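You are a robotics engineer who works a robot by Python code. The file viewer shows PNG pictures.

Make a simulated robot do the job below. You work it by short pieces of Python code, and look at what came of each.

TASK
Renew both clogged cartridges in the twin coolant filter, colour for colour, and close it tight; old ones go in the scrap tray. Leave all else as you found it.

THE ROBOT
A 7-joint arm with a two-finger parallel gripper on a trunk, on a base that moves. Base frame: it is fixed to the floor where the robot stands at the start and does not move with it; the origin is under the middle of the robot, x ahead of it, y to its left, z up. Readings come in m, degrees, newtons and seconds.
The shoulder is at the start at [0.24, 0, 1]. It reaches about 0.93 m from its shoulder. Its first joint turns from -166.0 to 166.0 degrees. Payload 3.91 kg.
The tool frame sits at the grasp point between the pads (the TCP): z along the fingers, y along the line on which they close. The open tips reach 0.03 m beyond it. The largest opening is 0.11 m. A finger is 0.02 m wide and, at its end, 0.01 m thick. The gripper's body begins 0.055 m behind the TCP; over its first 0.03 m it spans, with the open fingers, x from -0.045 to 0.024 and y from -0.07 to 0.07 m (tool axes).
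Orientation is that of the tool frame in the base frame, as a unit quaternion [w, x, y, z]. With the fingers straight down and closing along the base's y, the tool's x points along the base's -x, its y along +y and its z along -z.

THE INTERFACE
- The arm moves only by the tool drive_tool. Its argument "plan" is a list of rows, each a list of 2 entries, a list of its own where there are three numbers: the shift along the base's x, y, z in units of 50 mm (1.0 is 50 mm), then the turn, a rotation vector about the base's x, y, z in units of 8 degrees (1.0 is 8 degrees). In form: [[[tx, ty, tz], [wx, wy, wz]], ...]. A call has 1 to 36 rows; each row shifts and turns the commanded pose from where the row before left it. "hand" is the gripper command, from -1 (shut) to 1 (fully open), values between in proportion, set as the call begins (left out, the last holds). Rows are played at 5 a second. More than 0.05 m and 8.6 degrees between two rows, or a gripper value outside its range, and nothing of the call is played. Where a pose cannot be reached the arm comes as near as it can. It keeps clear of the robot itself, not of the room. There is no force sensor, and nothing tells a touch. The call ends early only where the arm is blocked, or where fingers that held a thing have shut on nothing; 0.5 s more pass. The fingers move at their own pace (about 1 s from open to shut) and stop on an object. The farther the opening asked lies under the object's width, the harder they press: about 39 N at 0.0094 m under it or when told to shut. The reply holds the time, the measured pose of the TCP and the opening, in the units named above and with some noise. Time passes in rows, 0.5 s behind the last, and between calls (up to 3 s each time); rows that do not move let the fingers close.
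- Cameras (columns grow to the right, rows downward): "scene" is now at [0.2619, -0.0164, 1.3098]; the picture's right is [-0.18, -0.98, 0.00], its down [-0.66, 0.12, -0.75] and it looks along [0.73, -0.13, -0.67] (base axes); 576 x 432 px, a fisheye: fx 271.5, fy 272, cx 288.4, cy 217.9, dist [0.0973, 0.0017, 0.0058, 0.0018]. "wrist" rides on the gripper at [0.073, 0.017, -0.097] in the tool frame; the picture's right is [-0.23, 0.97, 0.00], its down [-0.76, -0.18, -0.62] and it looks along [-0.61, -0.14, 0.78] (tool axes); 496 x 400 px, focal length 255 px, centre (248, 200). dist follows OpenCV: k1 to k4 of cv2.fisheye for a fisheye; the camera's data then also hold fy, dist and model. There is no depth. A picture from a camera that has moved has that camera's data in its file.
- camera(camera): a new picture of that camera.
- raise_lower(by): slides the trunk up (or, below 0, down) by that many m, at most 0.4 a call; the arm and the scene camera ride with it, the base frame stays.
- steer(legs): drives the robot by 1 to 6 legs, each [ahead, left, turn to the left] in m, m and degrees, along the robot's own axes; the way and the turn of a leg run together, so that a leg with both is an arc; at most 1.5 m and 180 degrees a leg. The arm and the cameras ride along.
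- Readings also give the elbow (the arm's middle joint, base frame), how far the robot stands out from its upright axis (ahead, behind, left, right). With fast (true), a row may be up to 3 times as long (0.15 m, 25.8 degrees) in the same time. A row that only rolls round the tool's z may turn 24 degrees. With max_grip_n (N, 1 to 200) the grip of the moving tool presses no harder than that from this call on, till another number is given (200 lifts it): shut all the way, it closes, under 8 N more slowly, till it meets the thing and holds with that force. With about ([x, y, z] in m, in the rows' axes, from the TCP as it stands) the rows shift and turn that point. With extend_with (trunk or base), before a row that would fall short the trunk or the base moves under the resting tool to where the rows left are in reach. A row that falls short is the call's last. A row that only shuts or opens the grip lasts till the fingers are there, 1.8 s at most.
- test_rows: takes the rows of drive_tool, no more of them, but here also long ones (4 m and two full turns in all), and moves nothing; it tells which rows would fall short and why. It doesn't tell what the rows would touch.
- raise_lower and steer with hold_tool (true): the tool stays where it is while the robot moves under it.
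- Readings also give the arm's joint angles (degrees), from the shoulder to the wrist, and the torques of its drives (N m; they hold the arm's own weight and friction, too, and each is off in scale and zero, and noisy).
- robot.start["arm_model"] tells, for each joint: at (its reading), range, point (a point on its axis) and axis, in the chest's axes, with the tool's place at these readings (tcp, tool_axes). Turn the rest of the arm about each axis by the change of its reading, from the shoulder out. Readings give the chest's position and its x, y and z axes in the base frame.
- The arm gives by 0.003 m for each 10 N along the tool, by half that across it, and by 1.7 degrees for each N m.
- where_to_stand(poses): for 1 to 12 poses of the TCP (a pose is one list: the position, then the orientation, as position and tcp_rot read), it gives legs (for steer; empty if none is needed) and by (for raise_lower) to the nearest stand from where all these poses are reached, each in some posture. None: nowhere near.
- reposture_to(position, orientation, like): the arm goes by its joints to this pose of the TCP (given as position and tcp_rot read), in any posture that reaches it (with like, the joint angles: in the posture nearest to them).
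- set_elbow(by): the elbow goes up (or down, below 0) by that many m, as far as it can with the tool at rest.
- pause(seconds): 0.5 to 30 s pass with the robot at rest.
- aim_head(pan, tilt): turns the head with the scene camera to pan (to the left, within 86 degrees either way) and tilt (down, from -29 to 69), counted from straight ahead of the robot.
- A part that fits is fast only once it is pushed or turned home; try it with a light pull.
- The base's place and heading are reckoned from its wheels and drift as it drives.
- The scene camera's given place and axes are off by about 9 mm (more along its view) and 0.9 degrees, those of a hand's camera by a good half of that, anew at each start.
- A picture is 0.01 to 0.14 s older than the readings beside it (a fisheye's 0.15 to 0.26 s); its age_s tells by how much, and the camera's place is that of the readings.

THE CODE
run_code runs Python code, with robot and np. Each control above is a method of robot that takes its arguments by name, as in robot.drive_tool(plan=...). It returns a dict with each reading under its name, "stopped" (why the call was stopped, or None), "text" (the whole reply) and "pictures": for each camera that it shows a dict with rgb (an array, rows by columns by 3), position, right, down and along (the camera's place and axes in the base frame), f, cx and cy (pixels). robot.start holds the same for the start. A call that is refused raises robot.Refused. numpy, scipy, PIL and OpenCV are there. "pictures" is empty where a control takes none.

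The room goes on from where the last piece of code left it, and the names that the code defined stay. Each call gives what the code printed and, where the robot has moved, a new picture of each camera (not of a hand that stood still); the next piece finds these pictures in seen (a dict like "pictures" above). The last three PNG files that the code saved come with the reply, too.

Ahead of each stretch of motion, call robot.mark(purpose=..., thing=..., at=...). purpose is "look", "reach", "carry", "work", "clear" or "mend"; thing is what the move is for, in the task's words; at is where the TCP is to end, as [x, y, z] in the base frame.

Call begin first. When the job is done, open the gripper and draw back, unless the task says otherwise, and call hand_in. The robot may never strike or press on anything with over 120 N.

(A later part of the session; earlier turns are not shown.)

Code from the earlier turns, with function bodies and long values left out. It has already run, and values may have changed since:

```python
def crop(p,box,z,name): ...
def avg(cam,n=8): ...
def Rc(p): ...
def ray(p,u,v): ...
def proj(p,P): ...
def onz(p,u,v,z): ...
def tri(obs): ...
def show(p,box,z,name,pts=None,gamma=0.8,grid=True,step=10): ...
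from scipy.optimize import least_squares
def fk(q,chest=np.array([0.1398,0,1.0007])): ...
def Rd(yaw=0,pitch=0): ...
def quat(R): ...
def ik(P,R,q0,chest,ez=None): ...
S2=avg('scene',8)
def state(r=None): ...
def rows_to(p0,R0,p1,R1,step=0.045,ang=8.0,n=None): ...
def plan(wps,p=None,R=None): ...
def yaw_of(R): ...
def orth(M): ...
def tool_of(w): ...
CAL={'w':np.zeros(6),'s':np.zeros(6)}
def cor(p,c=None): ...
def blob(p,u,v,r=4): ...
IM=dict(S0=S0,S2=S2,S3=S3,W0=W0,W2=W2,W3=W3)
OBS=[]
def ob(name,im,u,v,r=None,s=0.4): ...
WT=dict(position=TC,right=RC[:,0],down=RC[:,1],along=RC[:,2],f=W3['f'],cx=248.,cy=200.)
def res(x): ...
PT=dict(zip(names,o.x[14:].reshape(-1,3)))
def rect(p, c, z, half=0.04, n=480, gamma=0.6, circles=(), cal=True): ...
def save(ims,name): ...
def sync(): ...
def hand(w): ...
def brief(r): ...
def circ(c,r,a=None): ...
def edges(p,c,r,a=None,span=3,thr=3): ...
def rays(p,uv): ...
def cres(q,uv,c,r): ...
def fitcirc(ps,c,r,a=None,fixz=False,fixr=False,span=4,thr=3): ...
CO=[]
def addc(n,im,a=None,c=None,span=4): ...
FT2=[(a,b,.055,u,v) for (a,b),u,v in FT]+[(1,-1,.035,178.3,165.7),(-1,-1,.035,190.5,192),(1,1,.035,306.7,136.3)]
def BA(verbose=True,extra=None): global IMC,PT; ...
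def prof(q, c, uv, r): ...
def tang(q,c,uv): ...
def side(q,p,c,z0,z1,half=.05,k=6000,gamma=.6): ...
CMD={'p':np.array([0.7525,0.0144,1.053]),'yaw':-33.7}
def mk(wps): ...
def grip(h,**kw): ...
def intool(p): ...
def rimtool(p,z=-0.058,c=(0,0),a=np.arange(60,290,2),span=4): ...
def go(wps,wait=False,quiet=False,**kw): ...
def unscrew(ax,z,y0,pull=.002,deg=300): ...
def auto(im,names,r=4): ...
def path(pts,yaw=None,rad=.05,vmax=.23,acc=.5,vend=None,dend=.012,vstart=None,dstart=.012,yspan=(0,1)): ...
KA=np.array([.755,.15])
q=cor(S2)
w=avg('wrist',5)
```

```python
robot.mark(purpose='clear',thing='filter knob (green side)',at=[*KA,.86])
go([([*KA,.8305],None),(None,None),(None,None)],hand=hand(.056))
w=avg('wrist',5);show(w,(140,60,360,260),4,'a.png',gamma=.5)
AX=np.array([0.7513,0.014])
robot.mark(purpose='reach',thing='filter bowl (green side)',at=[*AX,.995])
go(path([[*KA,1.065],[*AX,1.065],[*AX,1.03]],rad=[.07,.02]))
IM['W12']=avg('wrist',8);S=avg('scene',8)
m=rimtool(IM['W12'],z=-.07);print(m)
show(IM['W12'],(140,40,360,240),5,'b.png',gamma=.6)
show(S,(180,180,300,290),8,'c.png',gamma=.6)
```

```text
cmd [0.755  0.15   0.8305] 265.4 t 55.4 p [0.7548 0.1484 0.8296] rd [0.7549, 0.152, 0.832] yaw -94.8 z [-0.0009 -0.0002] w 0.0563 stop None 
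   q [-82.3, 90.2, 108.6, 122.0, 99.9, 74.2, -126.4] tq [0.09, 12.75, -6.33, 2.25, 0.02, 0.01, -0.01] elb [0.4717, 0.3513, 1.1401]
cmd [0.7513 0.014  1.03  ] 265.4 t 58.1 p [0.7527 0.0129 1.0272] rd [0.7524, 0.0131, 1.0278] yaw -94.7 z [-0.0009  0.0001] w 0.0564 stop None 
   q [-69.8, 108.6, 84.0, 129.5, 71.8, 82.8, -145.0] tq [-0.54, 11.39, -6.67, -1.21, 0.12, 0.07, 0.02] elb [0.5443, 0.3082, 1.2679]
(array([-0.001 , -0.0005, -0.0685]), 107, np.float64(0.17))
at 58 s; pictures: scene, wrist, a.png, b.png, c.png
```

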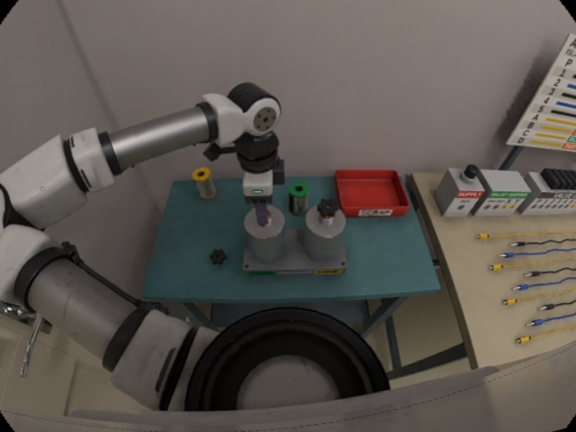

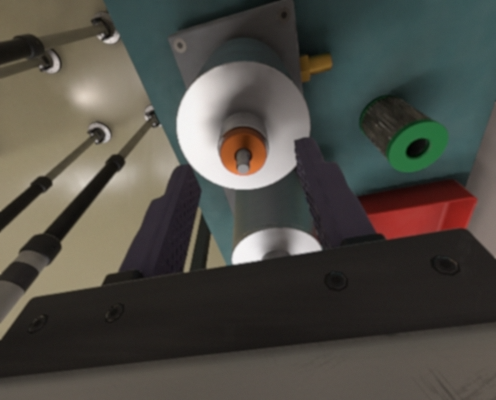

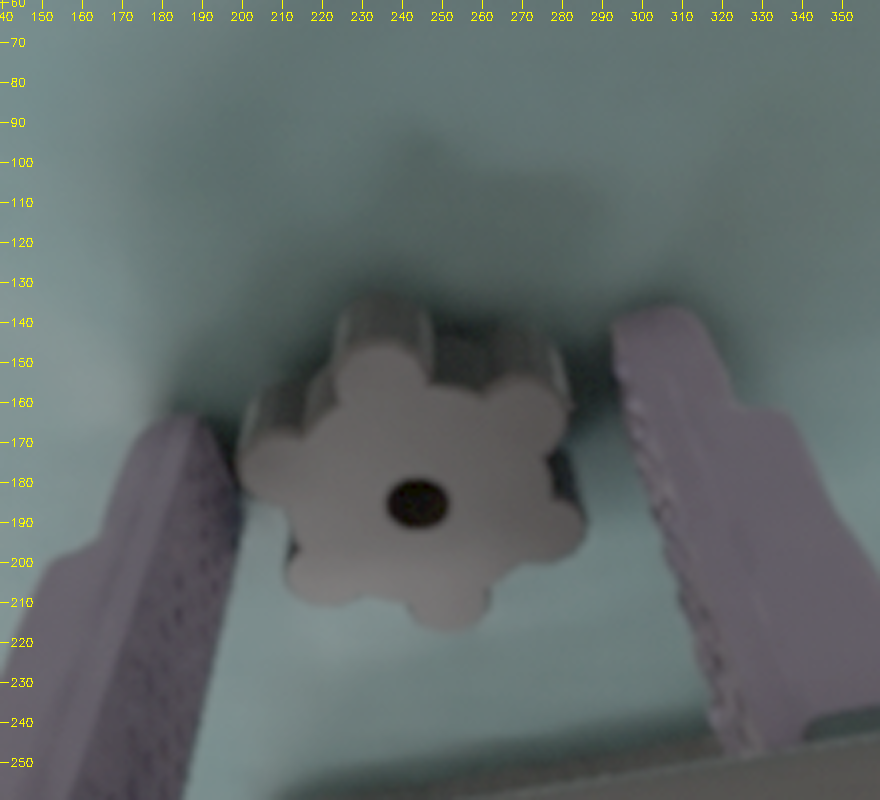

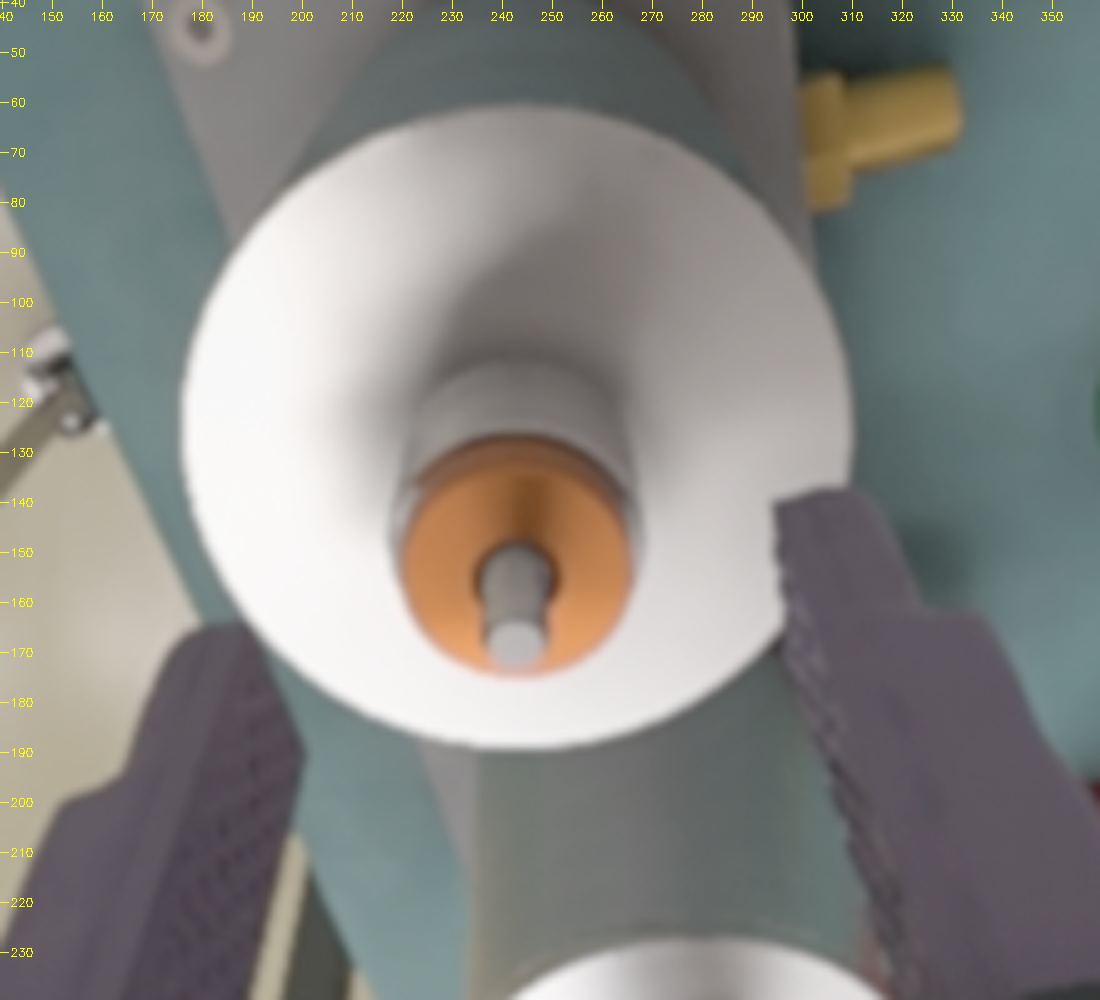

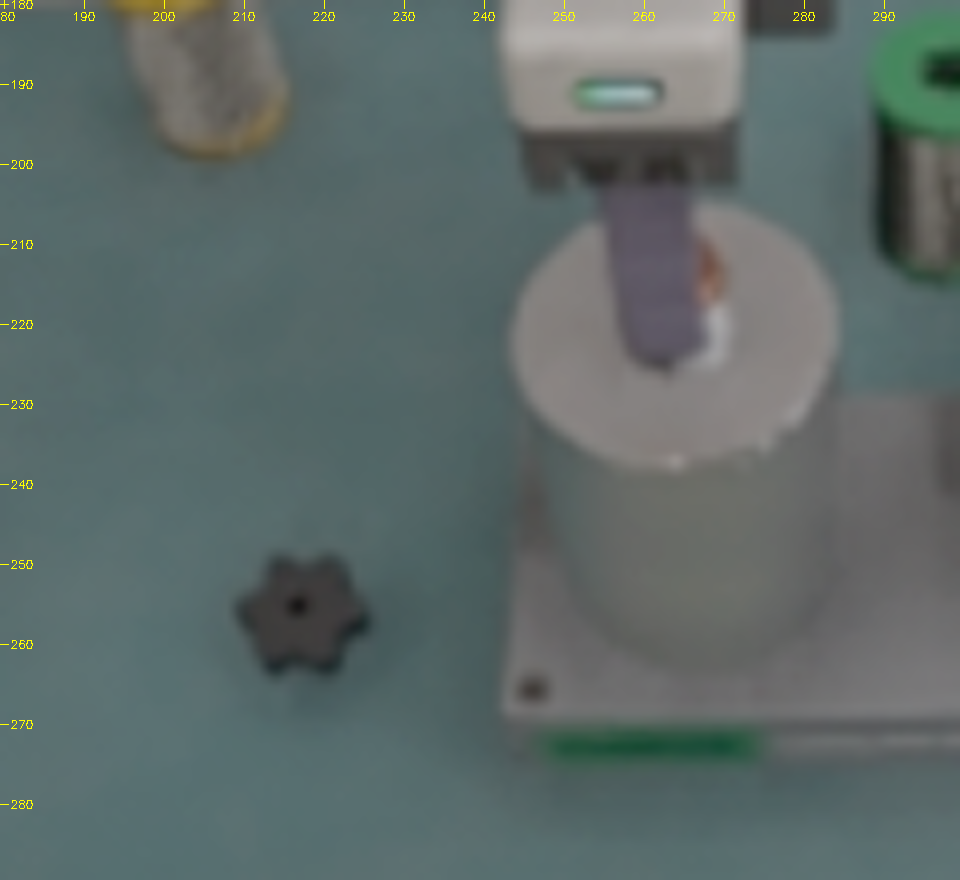

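```python
for k in('W5','W6','W7','W8','W9','W10','W12'):print(k,rimtool(IM[k],z=-.066 if k in('W10','W12') else -.059))
T=intool(IM['W12']);q=cor(T)
x,E,m=fitcirc([T],[-.001,0,-.0685],.045,np.arange(0,360,3),fixr=True);print('rim',x,m);c=x[:2];zr=x[2]
def axz(q,c,uv):return tang(q,c,uv)
print('rod top',axz(q,c,(242.8,168.8)),'washer hole',axz(q,c,(243,155.3)),'hole r',axz(q,c,(234.4,155.5)),axz(q,c,(251.5,155.5)),'rod r',axz(q,c,(236.3,164)),axz(q,c,(249.4,164)),'top r',axz(q,c,(237.2,168.8)),axz(q,c,(248.6,168.8)))
print('washer r',axz(q,c,(220,153)),axz(q,c,(266,153)),'boss r',axz(q,c,(217.5,147)),axz(q,c,(268.5,147)))
print('washer top',fitcirc([T],[*c,zr+.027],.015,np.arange(-100,100,4),fixr=True)[0::2])
show(IM['W12'],(205,105,285,190),11,'b.png',gamma=.7)
```

```text
W5 (array([ 0.0001,  0.0006, -0.0576]), 106, np.float64(0.1))
W6 (array([-0.0002, -0.0001, -0.058 ]), 110, np.float64(0.18))
W7 (array([-0.0005, -0.0003, -0.0585]), 106, np.float64(0.17))
W8 (array([-0.0005, -0.0001, -0.0591]), 111, np.float64(0.22))
W9 (array([ 0.0001,  0.0001, -0.0601]), 112, np.float64(0.21))
W10 (array([-0.0006, -0.0002, -0.0654]), 110, np.float64(0.2))
W12 (array([-0.001 , -0.0005, -0.0685]), 107, np.float64(0.17))
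rim [-0.001  -0.0005 -0.0684  0.045 ] 0.10689579356549586
rod top (np.float64(0.0001), np.float64(-0.0245)) washer hole (np.float64(0.0001), np.float64(-0.0399)) hole r (np.float64(0.0051), np.float64(-0.0389)) (np.float64(0.005), np.float64(-0.0392)) rod r (np.float64(0.0038), np.float64(-0.0293)) (np.float64(0.0036), np.float64(-0.0295)) top r (np.float64(0.0032), np.float64(-0.0242)) (np.float64(0.003), np.float64(-0.0244))
washer r (np.float64(0.0136), np.float64(-0.0376)) (np.float64(0.0136), np.float64(-0.0383)) boss r (np.float64(0.0156), np.float64(-0.0435)) (np.float64(0.0155), np.float64(-0.0444))
washer top (array([ 0.0043, -0.002 , -0.0503,  0.015 ]), np.float64(0.12141416901035697))
at 58 s; pictures: b.png
```

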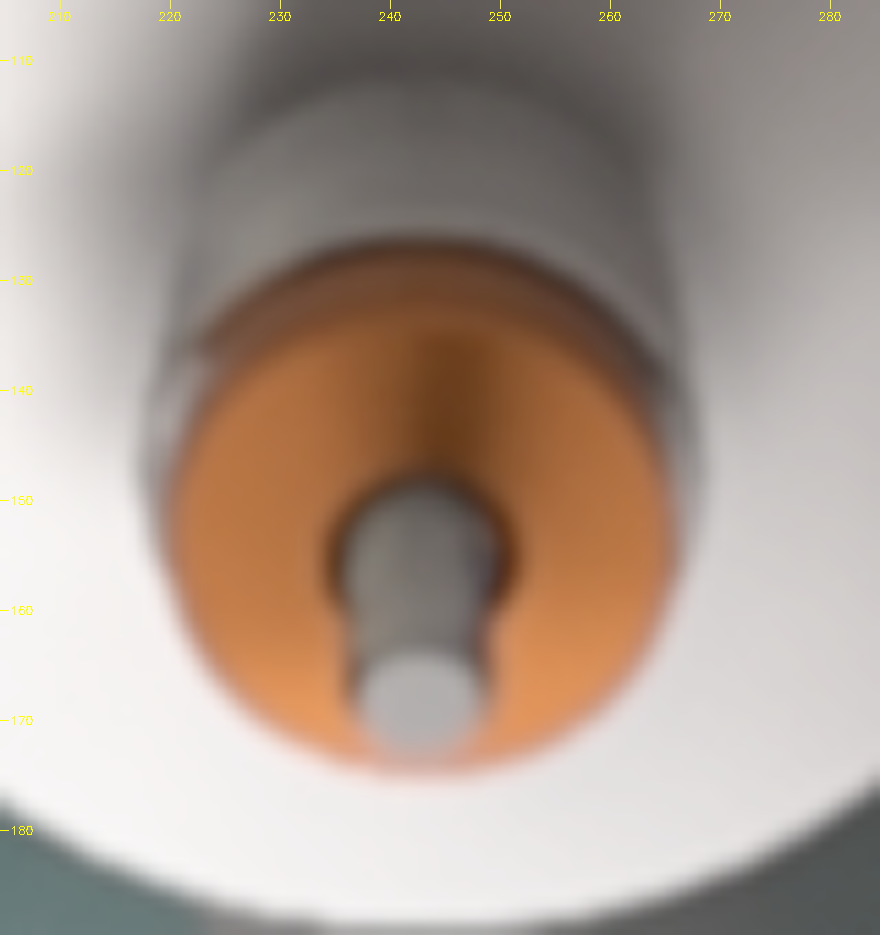

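```python
AX=np.array([0.7511,0.0143])
go([([*AX,.9945],None,.012)])
IM['W13']=avg('wrist',6);print(rimtool(IM['W13'],z=-.034,a=np.arange(110,250,2)))
grip(-1)
IM['W14']=avg('wrist',6);print(rimtool(IM['W14'],z=-.034,a=np.arange(110,250,2)))
print(robot.test_rows(plan=mk([([*AX,1.18],None)])[0])['text'])
BA_=np.array([.875,.125])
robot.mark(purpose='carry',thing='filter bowl (green side)',at=[*BA_,.954])
go([([*AX,1.0095],None,.003)])
IM['W15']=avg('wrist',6);print(rimtool(IM['W15'],z=-.034,a=np.arange(110,250,2)))
show(IM['W14'],(130,20,370,260),4,'a.png',gamma=.6);show(IM['W15'],(130,20,370,260),4,'b.png',gamma=.6)
```

```text
cmd [0.7511 0.0143 0.9945] 265.4 t 59.1 p [0.7501 0.0133 0.9916] rd [0.7499, 0.0144, 0.9928] yaw -94.8 z [0.0003 0.0002] w 0.0564 stop None 
   q [-69.0, 106.8, 89.1, 130.8, 76.6, 79.8, -146.2] tq [0.13, 12.03, -6.84, -0.46, 0.09, 0.04, -0.05] elb [0.5486, 0.3082, 1.2522]
(array([-0.0005,  0.0004, -0.0336]), 70, np.float64(0.14))
t 60.1 p [0.7502 0.0131 0.9921] rd [0.7501, 0.0142, 0.9933] yaw -94.8 z [ 0.0005 -0.0003] w 0.0315 stop None 
   q [-68.9, 106.8, 89.1, 130.8, 76.5, 79.8, -146.1] tq [0.19, 12.18, -6.46, -0.44, -0.16, 0.3, -0.05] elb [0.5486, 0.3082, 1.2522]
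(array([-0.0006, -0.0001, -0.0348]), 70, np.float64(0.17))
every row is in reach
cmd [0.7511 0.0143 1.0095] 265.4 t 62.0 p [0.7499 0.0137 1.0083] rd [0.7501, 0.0139, 1.0092] yaw -94.8 z [-0.0016 -0.0003] w 0.0314 stop None 
   q [-69.6, 107.8, 86.8, 130.5, 74.4, 80.9, -145.5] tq [-0.37, 13.03, -8.21, -1.25, 0.07, 0.16, -0.07] elb [0.5416, 0.3072, 1.2637]
(array([-0.0006, -0.0001, -0.035 ]), 70, np.float64(0.13))
at 62 s; pictures: scene, wrist, a.png, b.png
```

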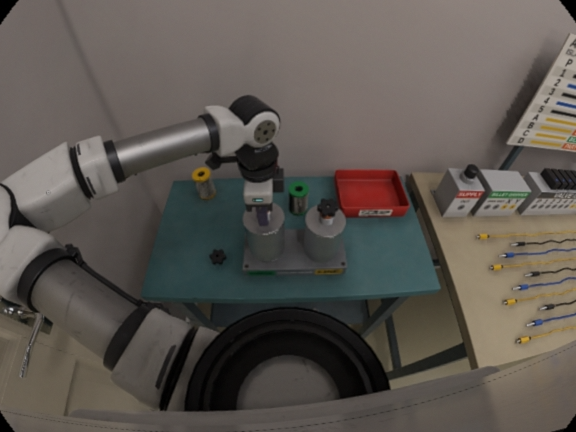

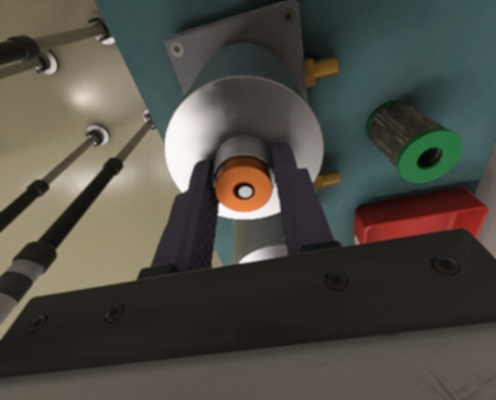

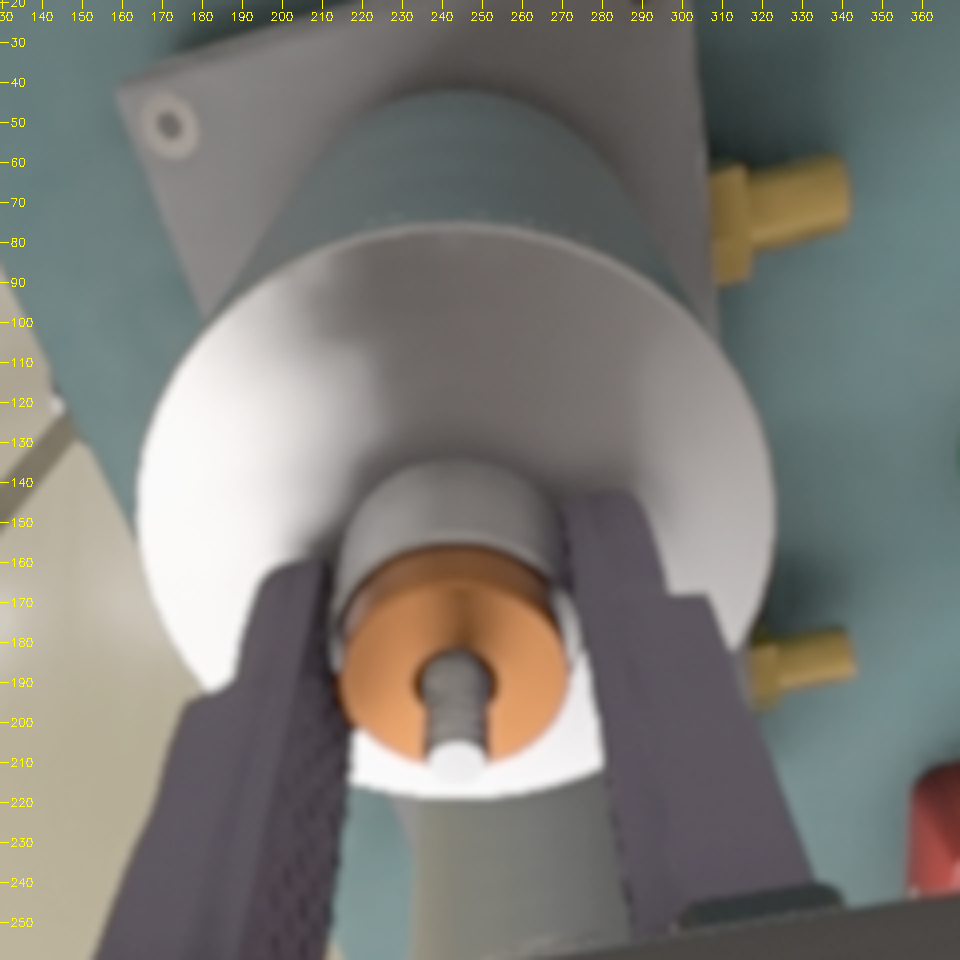

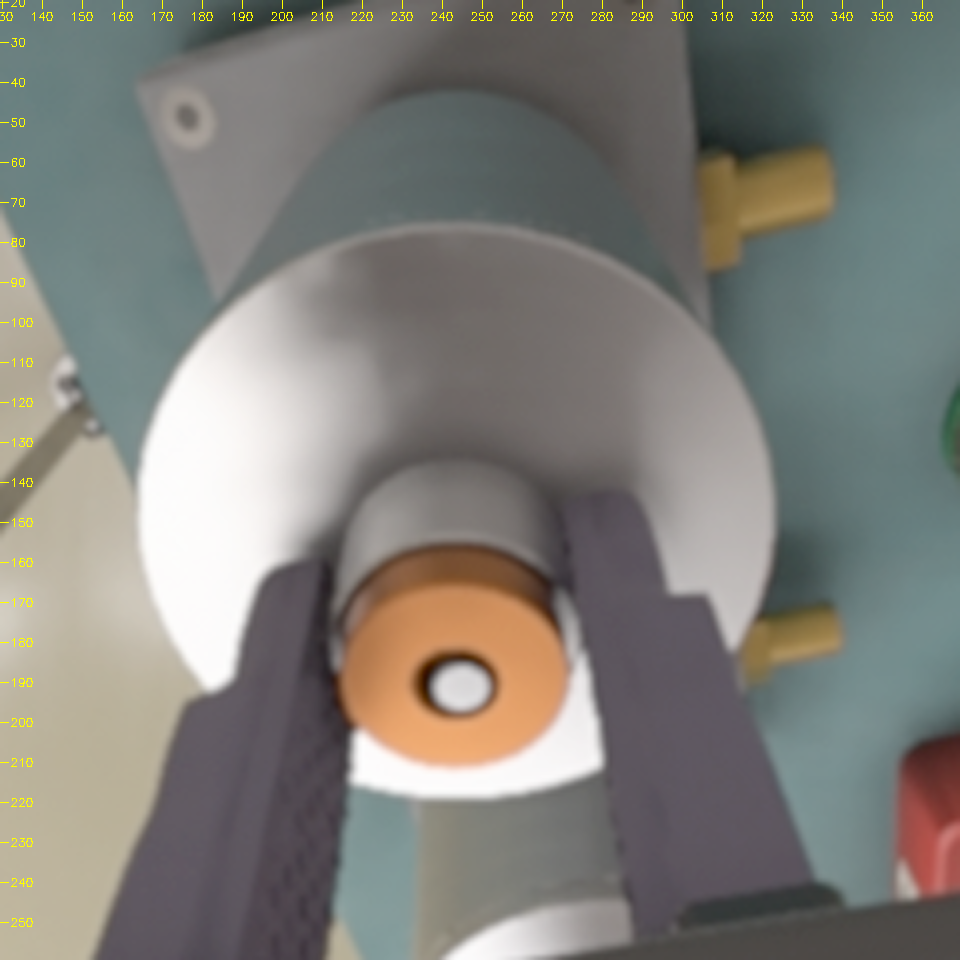

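```python
go(path([[*AX,1.182]],vstart=.03,dstart=.03,vmax=.14,acc=.3))
IM['W16']=avg('wrist',6);print(rimtool(IM['W16'],z=-.034,a=np.arange(110,250,2)));S=avg('scene',8)
show(S,(200,120,360,290),6,'a.png',gamma=.6)
```

```text
cmd [0.7511 0.0143 1.182 ] 265.4 t 65.0 p [0.7515 0.0141 1.1816] rd [0.7509, 0.0136, 1.181] yaw -94.8 z [-0.001   0.0002] w 0.0314 stop None 
   q [-70.2, 114.4, 64.5, 117.9, 56.2, 98.8, -141.4] tq [-0.41, 12.31, -7.94, -4.2, 0.04, 0.13, 0.0] elb [0.5294, 0.291, 1.3124]
(array([-0.0005, -0.    , -0.035 ]), 70, np.float64(0.12))
at 65 s; pictures: scene, wrist, a.png
```

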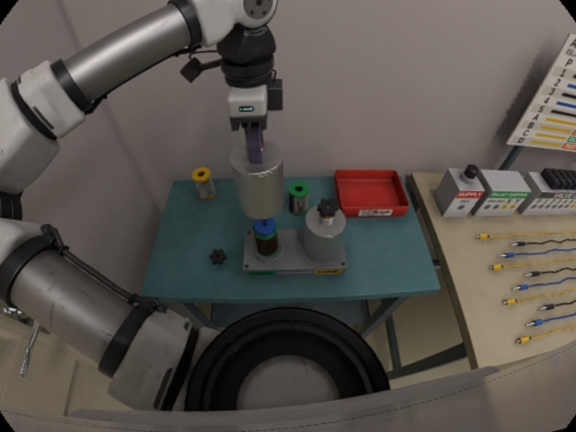

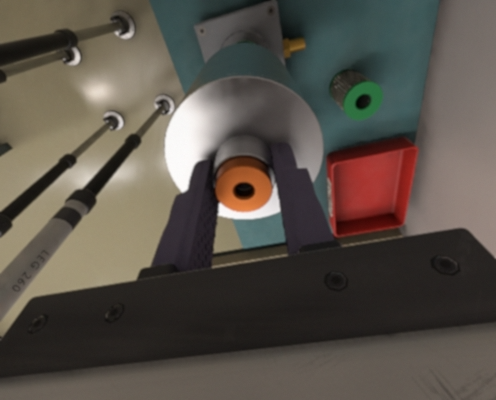

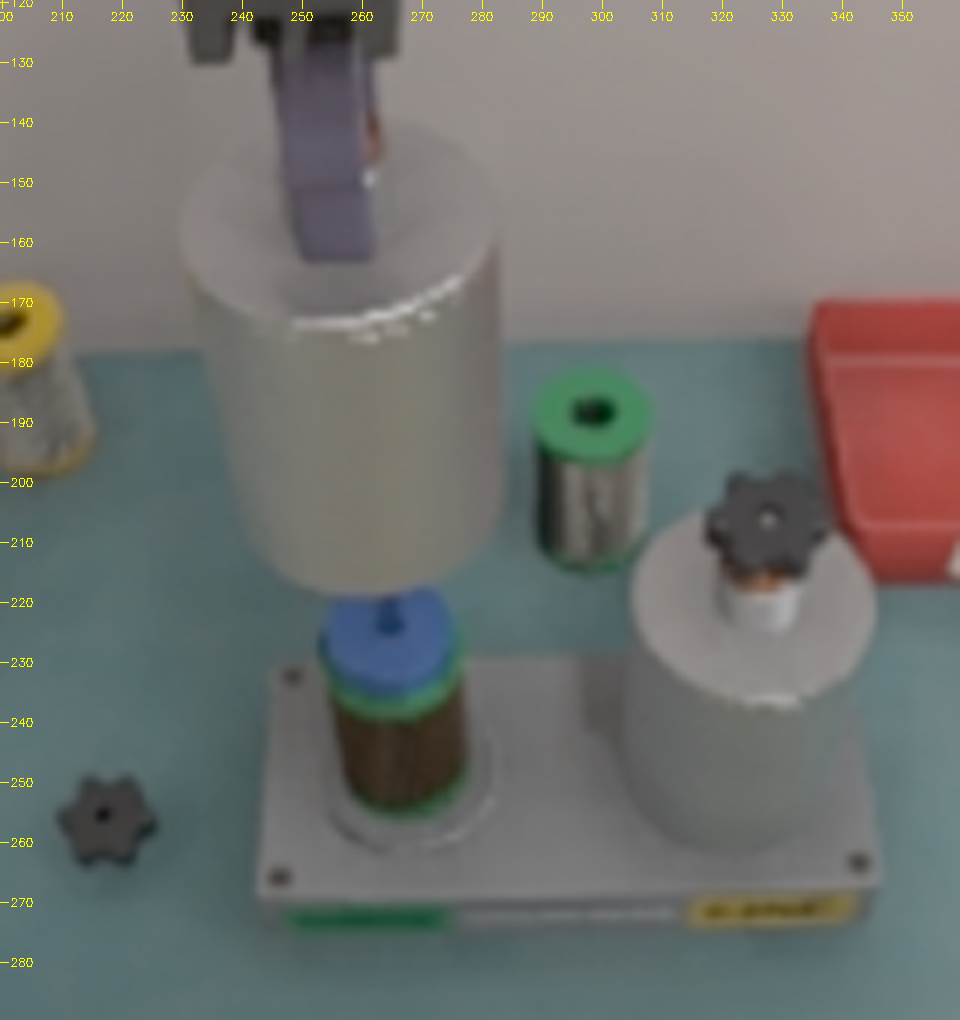

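```python
BA_=np.array([.89,.11])
robot.mark(purpose='carry',thing='filter bowl (green side)',at=[*BA_,.954])
go(path([[*BA_,1.182],[*BA_,.9575]],rad=.07,vmax=.18,acc=.3,vend=.03))
go([([*BA_,.9545],None,.0031)])
w=avg('wrist',6);print(rimtool(w,z=-.034,a=np.arange(110,250,2)))
show(w,(130,20,370,260),4,'a.png',gamma=.6)
```

```text
cmd [0.89   0.11   0.9575] 265.4 t 68.5 p [0.8888 0.1092 0.9549] rd [0.8893, 0.1099, 0.9557] yaw -94.8 z [-0.0015 -0.0002] w 0.0314 stop None 
   q [-63.3, 95.6, 93.0, 101.5, 85.1, 86.0, -123.2] tq [0.56, 18.1, -10.12, 0.05, 0.11, 0.08, 0.02] elb [0.5815, 0.3034, 1.184]
cmd [0.89   0.11   0.9545] 265.4 t 68.9 p [0.8893 0.1087 0.953 ] rd [0.8896, 0.1114, 0.9534] yaw -94.8 z [-0.0007 -0.0021] w 0.0314 stop None 
   q [-63.2, 95.4, 93.1, 101.3, 85.2, 85.9, -123.2] tq [0.57, 17.27, -9.18, 0.27, 0.07, 0.03, -0.04] elb [0.5834, 0.304, 1.1832]
(array([-0.0007,  0.    , -0.034 ]), 69, np.float64(0.14))
at 69 s; pictures: scene, wrist, a.png
```

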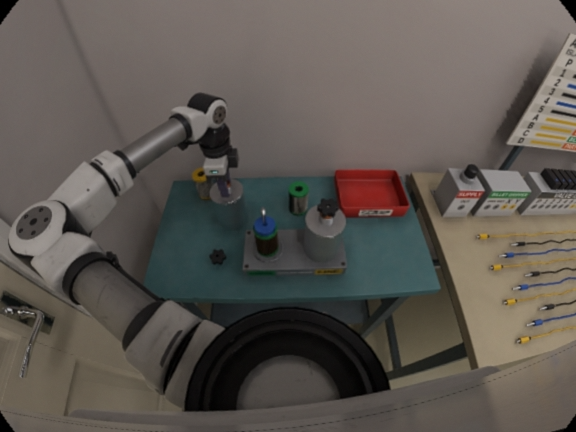

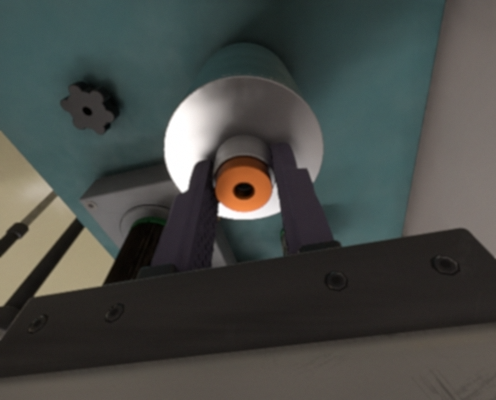

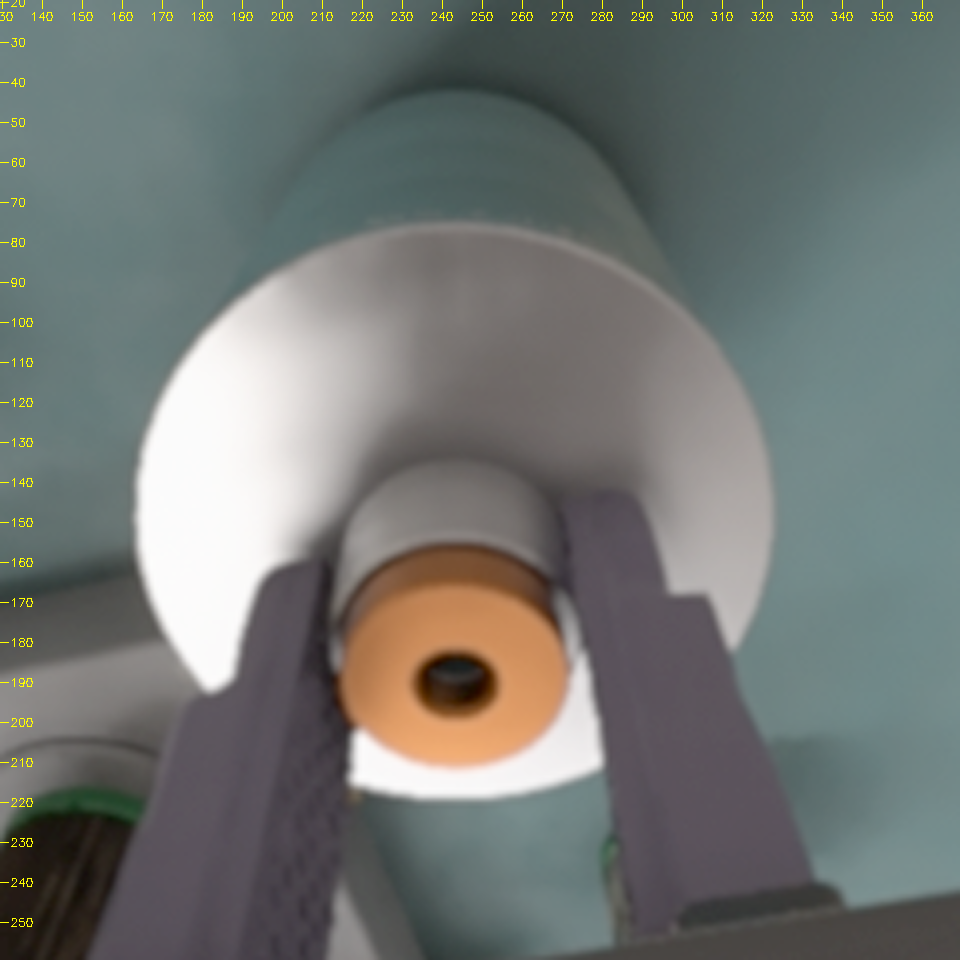

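```python
robot.mark(purpose='clear',thing='filter bowl (green side)',at=[*BA_,1.0])
grip(hand(.074))
w=avg('wrist',5);print(rimtool(w,z=-.034,a=np.arange(110,250,2)))
robot.mark(purpose='reach',thing='blue disc on the old green cartridge',at=[*AX,.97])
go(path([[*BA_,1.06],[*AX,1.06],[*AX,1.01]],rad=[.06,.025]))
IM['W17']=avg('wrist',8);S=avg('scene',8);IM['S5']=S
show(IM['W17'],(160,30,340,230),5.5,'b.png',gamma=.6)
```

```text
t 69.9 p [0.8893 0.1092 0.9513] rd [0.8888, 0.11, 0.9526] yaw -94.7 z [-0.0006  0.0011] w 0.0739 stop None 
   q [-63.2, 95.4, 93.3, 101.3, 85.3, 85.8, -123.2] tq [0.05, 16.46, -8.36, 0.69, 0.03, 0.1, -0.03] elb [0.5833, 0.3053, 1.1827]
(array([-0.0008, -0.    , -0.0326]), 70, np.float64(0.18))
cmd [0.7511 0.0143 1.01  ] 265.4 t 72.7 p [0.75   0.0145 1.0077] rd [0.7505, 0.0155, 1.0085] yaw -94.8 z [0.0005 0.0015] w 0.0739 stop None 
   q [-69.1, 101.8, 84.4, 130.4, 77.3, 86.6, -146.9] tq [0.38, 12.35, -6.65, -0.81, 0.1, 0.1, -0.01] elb [0.5498, 0.3132, 1.2259]
at 73 s; pictures: scene, wrist, b.png
```

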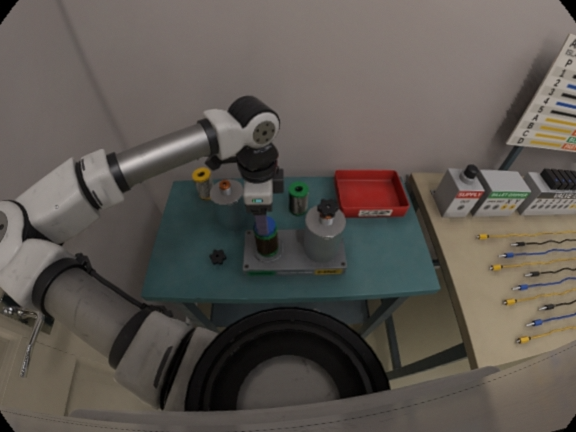

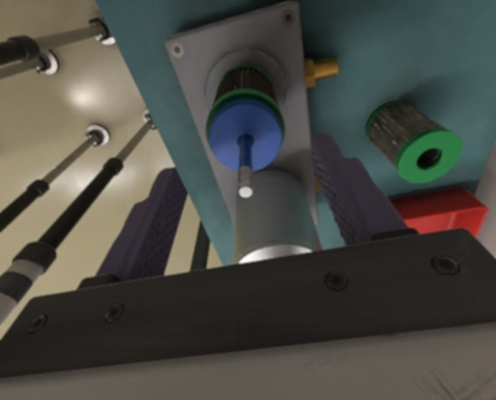

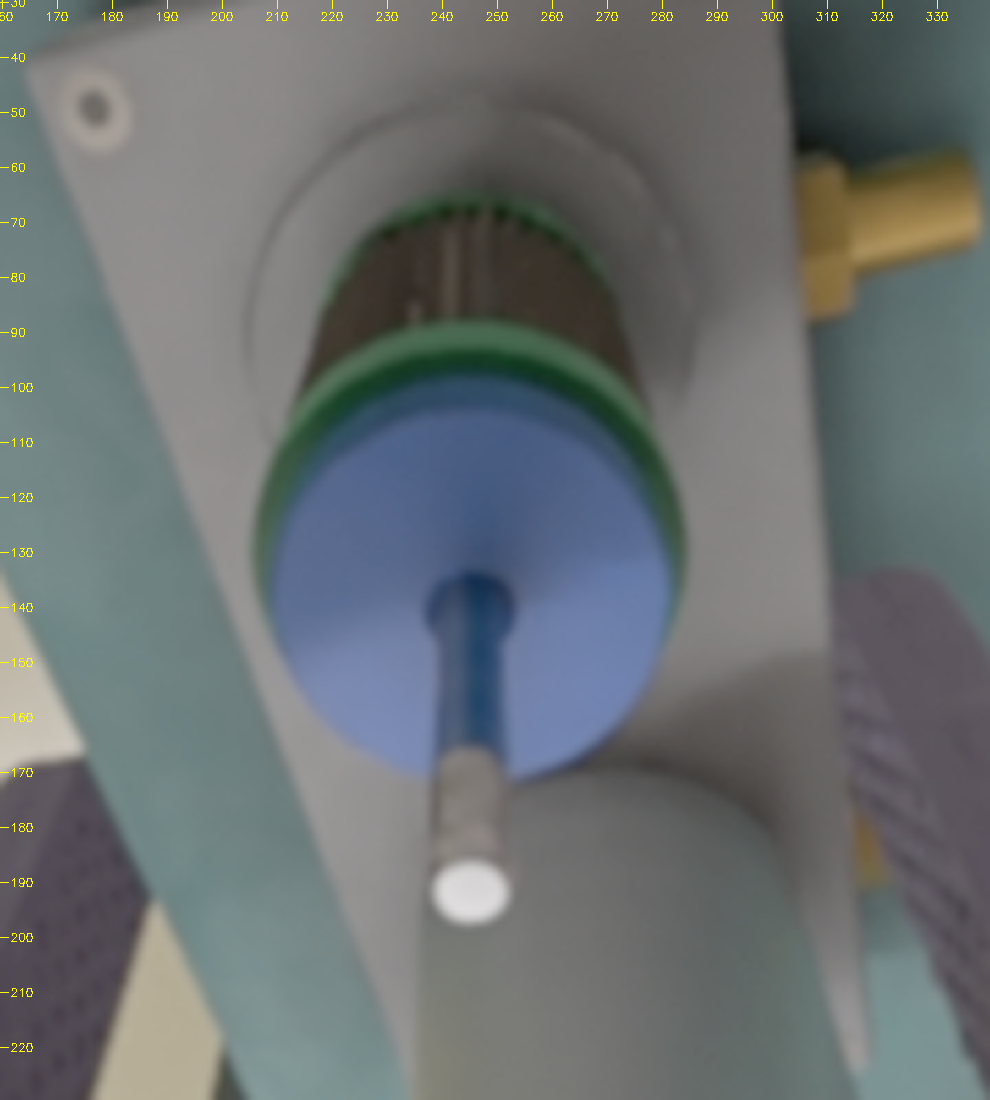

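```python
import inspect
for im in('W12','W15','W16','W17'):auto(im,['sFL','sBL'],r=3 if im=='W16' else 4)
G0={'rimA':[*PT['rimA'],.045],'rimB':[*PT['rimB'],.045],'G':[*PT['G'],.0277]}
addc('rimA','W12')
for im in('W12','W15','W16','W17'):addc('G',im,np.arange(-130,30,5))
def wblob(p,u,v,r):
    q=dict(p);q['rgb']=255-p['rgb'].min(2,keepdims=True);return blob(q,u,v,r)
PT['rodA']=np.array([.751,.0138,1.004])
ob('rodA','W17',*wblob(IM['W17'],245.3,191.8,9));ob('rodA','W12',242.8,168.8);ob('rodA','W15',*wblob(IM['W15'],244.8,191,9));print(OBS[-3:])
def BA(verbose=True):
    global PT,IMC,GG
    names=sorted({o[0] for o in OBS}|{'rimA','rimB'});ims=sorted({o[1] for o in OBS}|{c[1] for c in CO})
    X0=[PT[n] for n in names];nI=len(ims)
    def unpack(x):return x[:6],x[6:12],x[12:16],x[16:16+6*nI].reshape(-1,6),dict(zip(names,x[16+6*nI:].reshape(-1,3)))
    def cams(x):
        cw,cs_,_,D,_=unpack(x);return {k:cor(IM[k],(cs_ if k[0]=='S' else cw)+D[i]) for i,k in enumerate(ims)}
    def res(x):
        cw,cs_,(hw,tz,rr,rg),D,X=unpack(x);C=cams(x)
        o=[cw[:3]/.003,cw[3:]/.006,cs_[:3]/.007,cs_[3:]/.01,[(hw-.01)/.001,(tz-.0285)/.001]]
        for i,k in enumerate(ims):o.append(D[i]/(np.r_[[.002]*3,[.003]*3] if k in('S0','W0') else np.r_[[.0009]*3,[.0005]*3]))
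        for n,im,u,v,s in OBS:o.append((proj(C[im],X[n])[0]-[u,v])/s)
        for n,im,E in CO:o.append(cres(C[im],E,X[n],rr if n[0]=='r' else rg)/(.3*np.sqrt(len(E)/6)))
        for a,b,y,u,v in FT2:o.append((proj(cor(WT,cw),np.array([a*hw,b*y,tz]))[0]-[u,v])/1.0)
        o.append([(X[n][2]-X['sFL'][2])/.0002 for n in('sFR','sBL','sBR')]);o.append([(X[a][2]-X[b][2])/.0003 for a,b in(('rimA','rimB'),('G','Y'),('kA','kB'))])
        o.append((X['sFL']+X['sBR']-X['sFR']-X['sBL'])[:2]/.0003)
        for a,b in(('kA','rimA'),('kB','rimB'),('rodA','rimA'),('rodB','rimB')):
            if a in X:o.append((X[a]-X[b])[:2]/.0002)
        return np.concatenate(o)
    o=least_squares(res,np.r_[CAL['w'],CAL['s'],.01,.028,.045,.0275,np.zeros(6*nI),np.ravel(X0)],x_scale=.001,loss='soft_l1',f_scale=1.5,max_nfev=12)
    cw,cs_,GG,D,PT=unpack(o.x);CAL['w'],CAL['s']=cw,cs_;IMC=cams(o.x)
    print('cw',cw,'\ncs',cs_,'g',GG,'cost',o.cost)
    if verbose:
        for n in names:print(n,PT[n])
        for i,k in enumerate(ims):print(k,D[i])
BA()
q=IMC['W17'];c=PT['rodA']
print('disc r',tang(q,c,(208.7,140)),tang(q,c,(281.5,138)),'hole',tang(q,c,(237,140.5)),tang(q,c,(253.5,140.5)))
print('disc top/bottom',prof(q,c,(245,103.7),.024),prof(q,c,(245,97),.024))
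print('cap r',tang(q,c,(205.5,130)),tang(q,c,(284.5,130)),'cap top/bottom',prof(q,c,(245,92.8),.028),prof(q,c,(245,87.7),.028),'cart bottom',prof(q,c,(246,64.5),.028))
print('seat',tang(q,c,(204,90)),tang(q,c,(286.5,88)))
```

```text
W12 sFL 178.1 46.0 [179.47  44.84]
W12 sBL 282.0 15.8 [283.49  14.56]
W15 sFL 177.0 48.8 [176.3   48.69]
W15 sBL 288.1 16.5 [287.61  16.44]
W16 sFL 201.5 31.6 [201.54  30.57]
W16 sBL 270.1 11.2 [270.49  10.28]
W17 sFL 177.1 50.4 [176.7   49.25]
W17 sBL 288.1 18.2 [287.85  17.29]
rimA W12 [0.7524 0.0143 0.9597 0.0447] 67 0.12
G W12 [ 0.9042 -0.0833  0.89    0.0277] 32 0.13
G W15 [ 0.9026 -0.0843  0.89    0.0278] 32 0.18
G W16 [ 0.9038 -0.083   0.89    0.0279] 32 0.09
G W17 [ 0.9025 -0.0832  0.89    0.0277] 32 0.16
[('rodA', 'W17', np.float64(245.1), np.float64(191.89), 0.4), ('rodA', 'W12', 242.8, 168.8, 0.4), ('rodA', 'W15', np.float64(244.87), np.float64(191.59), 0.4)]
cw [0.001  0.0004 0.0031 0.0087 0.0061 0.0106] 
cs [-0.0026  0.0022 -0.0022  0.0093  0.0053  0.0134] g [0.0096 0.0282 0.0449 0.0278] cost 64.57157745167066
G [ 0.903  -0.0837  0.8894]
Y [0.995  0.1978 0.8894]
kA [0.751  0.0139 1.0078]
kB [ 0.7402 -0.1213  1.0078]
rimA [0.7511 0.0138 0.9591]
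rimB [ 0.7402 -0.1213  0.9593]
rodA [0.751  0.0139 1.0029]
sBL [0.8048 0.0616 0.8407]
sBR [ 0.7857 -0.1768  0.8407]
sFL [0.7055 0.0697 0.8407]
sFR [ 0.6864 -0.1687  0.8407]
tBR [ 1.0258 -0.4686  0.7855]
tFR [ 0.5992 -0.4325  0.7932]
S0 [ 0.0002  0.0007 -0.0011 -0.0001  0.0007  0.0009]
S2 [ 0.0001 -0.0004 -0.      0.0001  0.     -0.    ]
S3 [-0.0002  0.0002  0.0002 -0.     -0.      0.    ]
S4 [ 0.      0.      0.0001 -0.      0.     -0.    ]
W0 [-0.0005  0.0004 -0.     -0.0006 -0.0006  0.0001]
W11 [ 0.0004 -0.0016  0.      0.0001 -0.0001  0.0001]
W12 [-0.0011  0.0005  0.0001  0.     -0.0001 -0.    ]
W15 [ 0.0007 -0.0007  0.0003  0.      0.0001 -0.0001]
W16 [-0.0003  0.0002  0.0008 -0.0001 -0.0001  0.    ]
W17 [ 0.0006  0.0002  0.0001 -0.0001  0.     -0.0001]
W2 [ 0.0005  0.0004  0.     -0.0001  0.0001  0.    ]
W3 [-0.0009  0.0001 -0.0004  0.0002 -0.0002 -0.    ]
W4 [-0.0002 -0.0005  0.0002 -0.0001  0.0003  0.0002]
W5 [-0.0001 -0.0001 -0.0009 -0.      0.0003 -0.0002]
W7 [ 0.0002 -0.     -0.0019  0.     -0.     -0.    ]
W8 [ 0.0005 -0.0011 -0.0007  0.0001 -0.0002  0.0002]
disc r (np.float64(0.0229), np.float64(0.9602)) (np.float64(0.0233), np.float64(0.9581)) hole (np.float64(0.0053), np.float64(0.9462)) (np.float64(0.0056), np.float64(0.9463))
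disc top/bottom 0.9457 0.9321
cap r (np.float64(0.0264), np.float64(0.9507)) (np.float64(0.0264), np.float64(0.951)) cap top/bottom 0.9373 0.9255 cart bottom 0.8474
seat (np.float64(0.0366), np.float64(0.8942)) (np.float64(0.0379), np.float64(0.8937))
at 73 s; pictures: none, as the robot has not moved
```

```python
def cfit(q,uv,c,z0,r0,mode='zr'):
    uv=np.array(uv,float)
    o=least_squares(lambda x:np.r_[cres(q,uv,x[:3],x[3]),(x[:2]-c[:2])/.001*.3],[c[0],c[1],z0,r0],x_scale=.001);return o.x,o.fun.round(1)
print('disc top',cfit(q,[(245,103.7),(208.7,140),(281.5,138),(236,171),(256,171.3),(218,161)],c,.945,.025))
print('hole',cfit(q,[(237,140.5),(253.5,140.5),(245,133.5)],c,.945,.005))
for r_ in(.0245,.025,.0255):print(r_,prof(q,c,(245,103.7),r_),prof(q,c,(245,97),r_))
print(prof(q,c,(245,92.8),.0278),prof(q,c,(245,87.7),.0278),prof(q,c,(246,64.5),.0278))
print('seat',cfit(q,[(204,90),(286.5,88),(246,47.5),(218,59)],c,.845,.04))
pts=np.vstack([circ([*c[:2],z],r_,np.arange(0,360,15)) for z,r_ in((.947,.025),(.937,.0278),(.847,.0278))])
show(cor(IM['S5']),(240,195,295,270),13,'a.png',gamma=.6,pts=pts)
```

```text
disc top (array([0.7511, 0.0138, 0.9463, 0.0241]), array([ 0.2, -0.1, -0.3, -0.3,  0.5, -0. ,  0. , -0. ]))
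hole (array([0.7511, 0.0138, 0.9466, 0.0055]), array([-0.,  0.,  0.,  0., -0.]))
0.0245 0.9473 0.9338
0.025 0.949 0.9356
0.0255 0.9506 0.9373
0.9366 0.9247 0.8463
seat (array([0.7515, 0.0137, 0.8422, 0.0403]), array([ 0.1, -0. ,  0.2, -0.3,  0.2, -0.1]))
at 73 s; pictures: a.png
```

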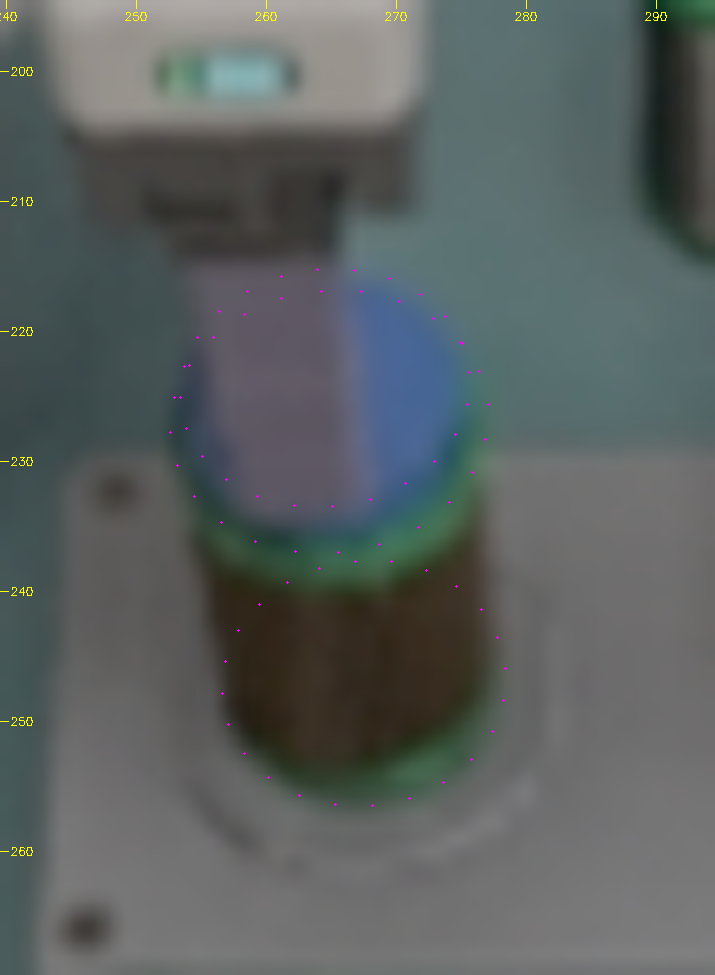

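```python
def loc(p,names=('sFL','sBL'),r=4,extra=(),circles=(),verbose=True):
    # shifts the picture's stated place so that fixed features fit; returns shifted picture
    q=cor(p);F=[(PT[n],np.array(blob(p,*proj(q,PT[n])[0],r))) for n in names]+[(np.array(a),np.array(b)) for a,b in extra]
    CE=[(c,rr,fitcirc([p],c,rr,a,fixz=True)[1][0]) for c,rr,a in circles]
    def sh(d):s=dict(p);s['position']=p['position']+d;return s
    def f(d):
        q=cor(sh(d));return np.concatenate([d/.001]+[(proj(q,X)[0]-uv)/.25 for X,uv in F]+[cres(q,E,c,rr)/(.3*np.sqrt(len(E)/6)) for c,rr,E in CE])
    o=least_squares(f,np.zeros(3),x_scale=.001,loss='soft_l1');s=sh(o.x)
    if verbose:print('TCP by picture',tool_of(s)[0],'shift',o.x,'cost %.1f'%o.cost)
    return s
for k in('W14','W15','W16','W17'):loc(IM[k],('sFL',) if k=='W14' else('sFL','sBL'))
go([([.7513,.0139,.9675],None,.015)])
IM['W18']=avg('wrist',6);s=loc(IM['W18'],('sFL','sBL'),r=5)
print(fitcirc([s],[*c[:2],.9463],.0241,np.arange(180,360,5),fixr=True)[0::2])
show(IM['W18'],(160,50,340,250),5,'b.png',gamma=.6)
```

```text
TCP by picture [0.7506 0.0132 0.992 ] shift [ 0.0004  0.0001 -0.0001] cost 0.1
TCP by picture [0.7507 0.0138 1.0079] shift [ 0.0008  0.0001 -0.0003] cost 0.4
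TCP by picture [0.7512 0.0135 1.1815] shift [-0.0003 -0.0005 -0.0002] cost 0.5
TCP by picture [0.7503 0.0141 1.0078] shift [ 0.0003 -0.0004  0.0001] cost 0.3
cmd [0.7513 0.0139 0.9675] 265.4 t 73.7 p [0.7515 0.0155 0.9659] rd [0.7525, 0.0144, 0.9673] yaw -94.8 z [-0.002  0.001] w 0.0739 stop None 
   q [-68.3, 99.4, 90.6, 131.2, 83.2, 83.4, -147.8] tq [-0.01, 12.4, -6.98, 0.46, 0.07, 0.06, -0.06] elb [0.555, 0.3171, 1.2107]
TCP by picture [0.7514 0.0141 0.966 ] shift [-0.0001 -0.0014  0.0001] cost 0.8
(array([0.7504, 0.0122, 0.9436, 0.0241]), np.float64(0.0839488376728593))
at 74 s; pictures: scene, wrist, b.png
```

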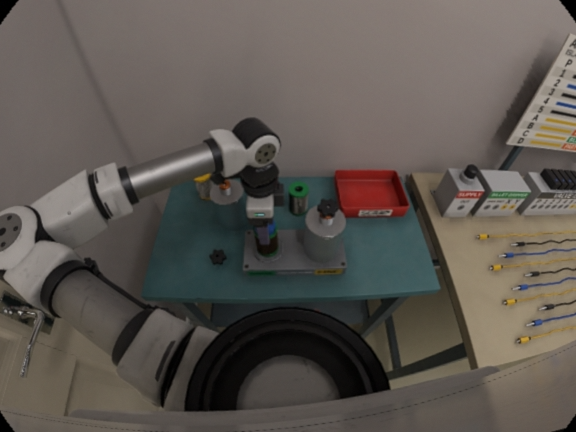

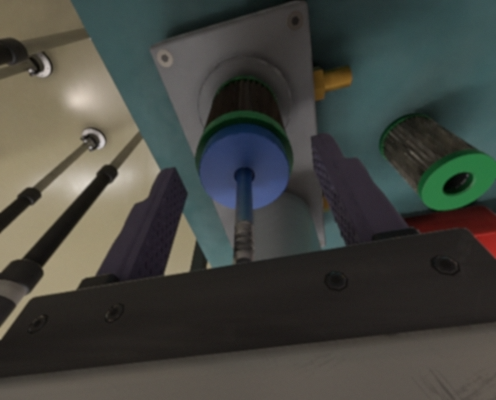

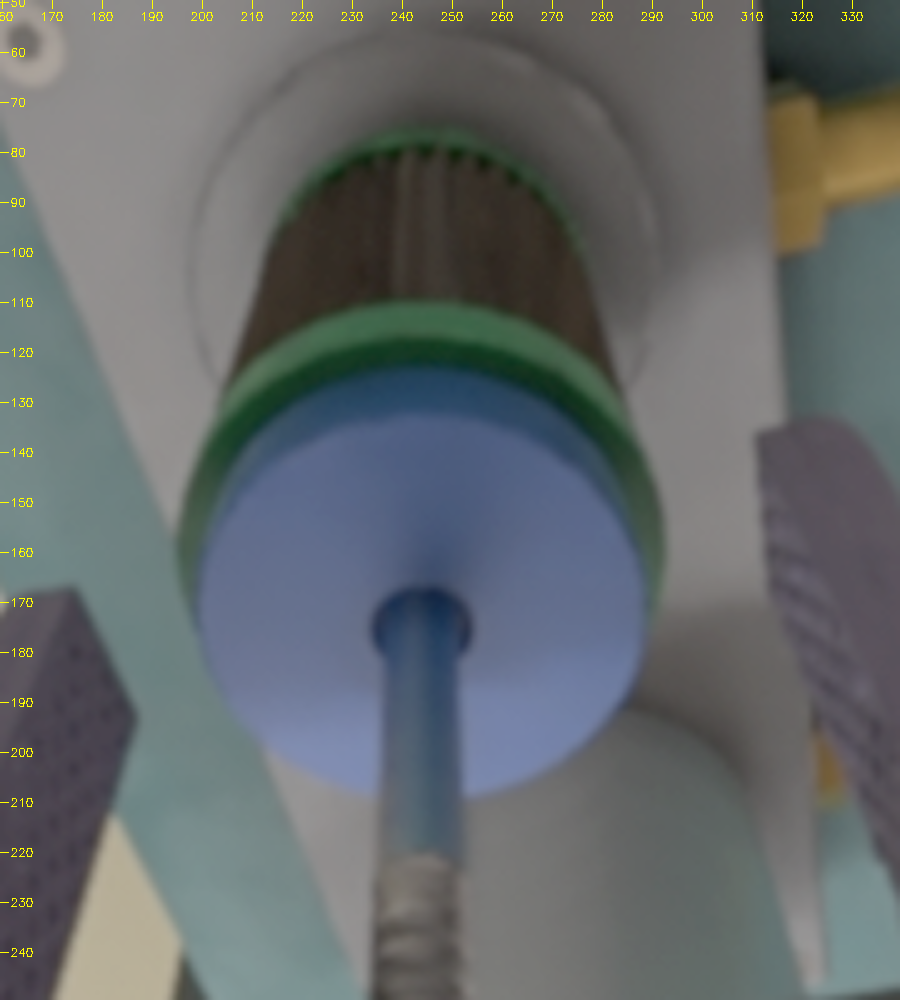

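```python
r=grip(-1)
IM['W19']=avg('wrist',6)
assert .044<r['grip_width']<.050
robot.mark(purpose='carry',thing='blue disc (green side)',at=[.7513,.0139,1.06])
go(path([[.7513,.0139,1.06]],vstart=.04,vmax=.12,acc=.3))
IM['W20']=avg('wrist',6);S=avg('scene',8);s=loc(IM['W20'])
show(IM['W19'],(160,50,340,250),4,'a.png',gamma=.6)
show(IM['W20'],(160,50,340,250),4,'b.png',gamma=.6)
show(S,(220,160,320,280),8,'c.png',gamma=.6)
```

```text
t 75.0 p [0.7514 0.0155 0.966 ] rd [0.7524, 0.0143, 0.9674] yaw -94.8 z [-0.0011  0.0008] w 0.0473 stop None 
   q [-68.3, 99.4, 90.6, 131.2, 83.2, 83.4, -147.8] tq [0.08, 12.49, -6.9, 0.19, 0.07, 0.1, -0.04] elb [0.555, 0.3171, 1.2107]
cmd [0.7513 0.0139 1.06  ] 265.4 t 76.8 p [0.7508 0.0123 1.058 ] rd [0.7502, 0.014, 1.0585] yaw -94.7 z [ 0.0011 -0.0015] w 0.0473 stop None 
   q [-69.5, 104.8, 77.5, 128.1, 70.7, 90.4, -145.7] tq [0.43, 12.68, -7.33, -1.72, -0.04, 0.18, 0.01] elb [0.5414, 0.3106, 1.25]
TCP by picture [0.7506 0.0145 1.0576] shift [-0.0002  0.0022 -0.0004] cost 1.7
at 77 s; pictures: scene, wrist, a.png, b.png, c.png
```

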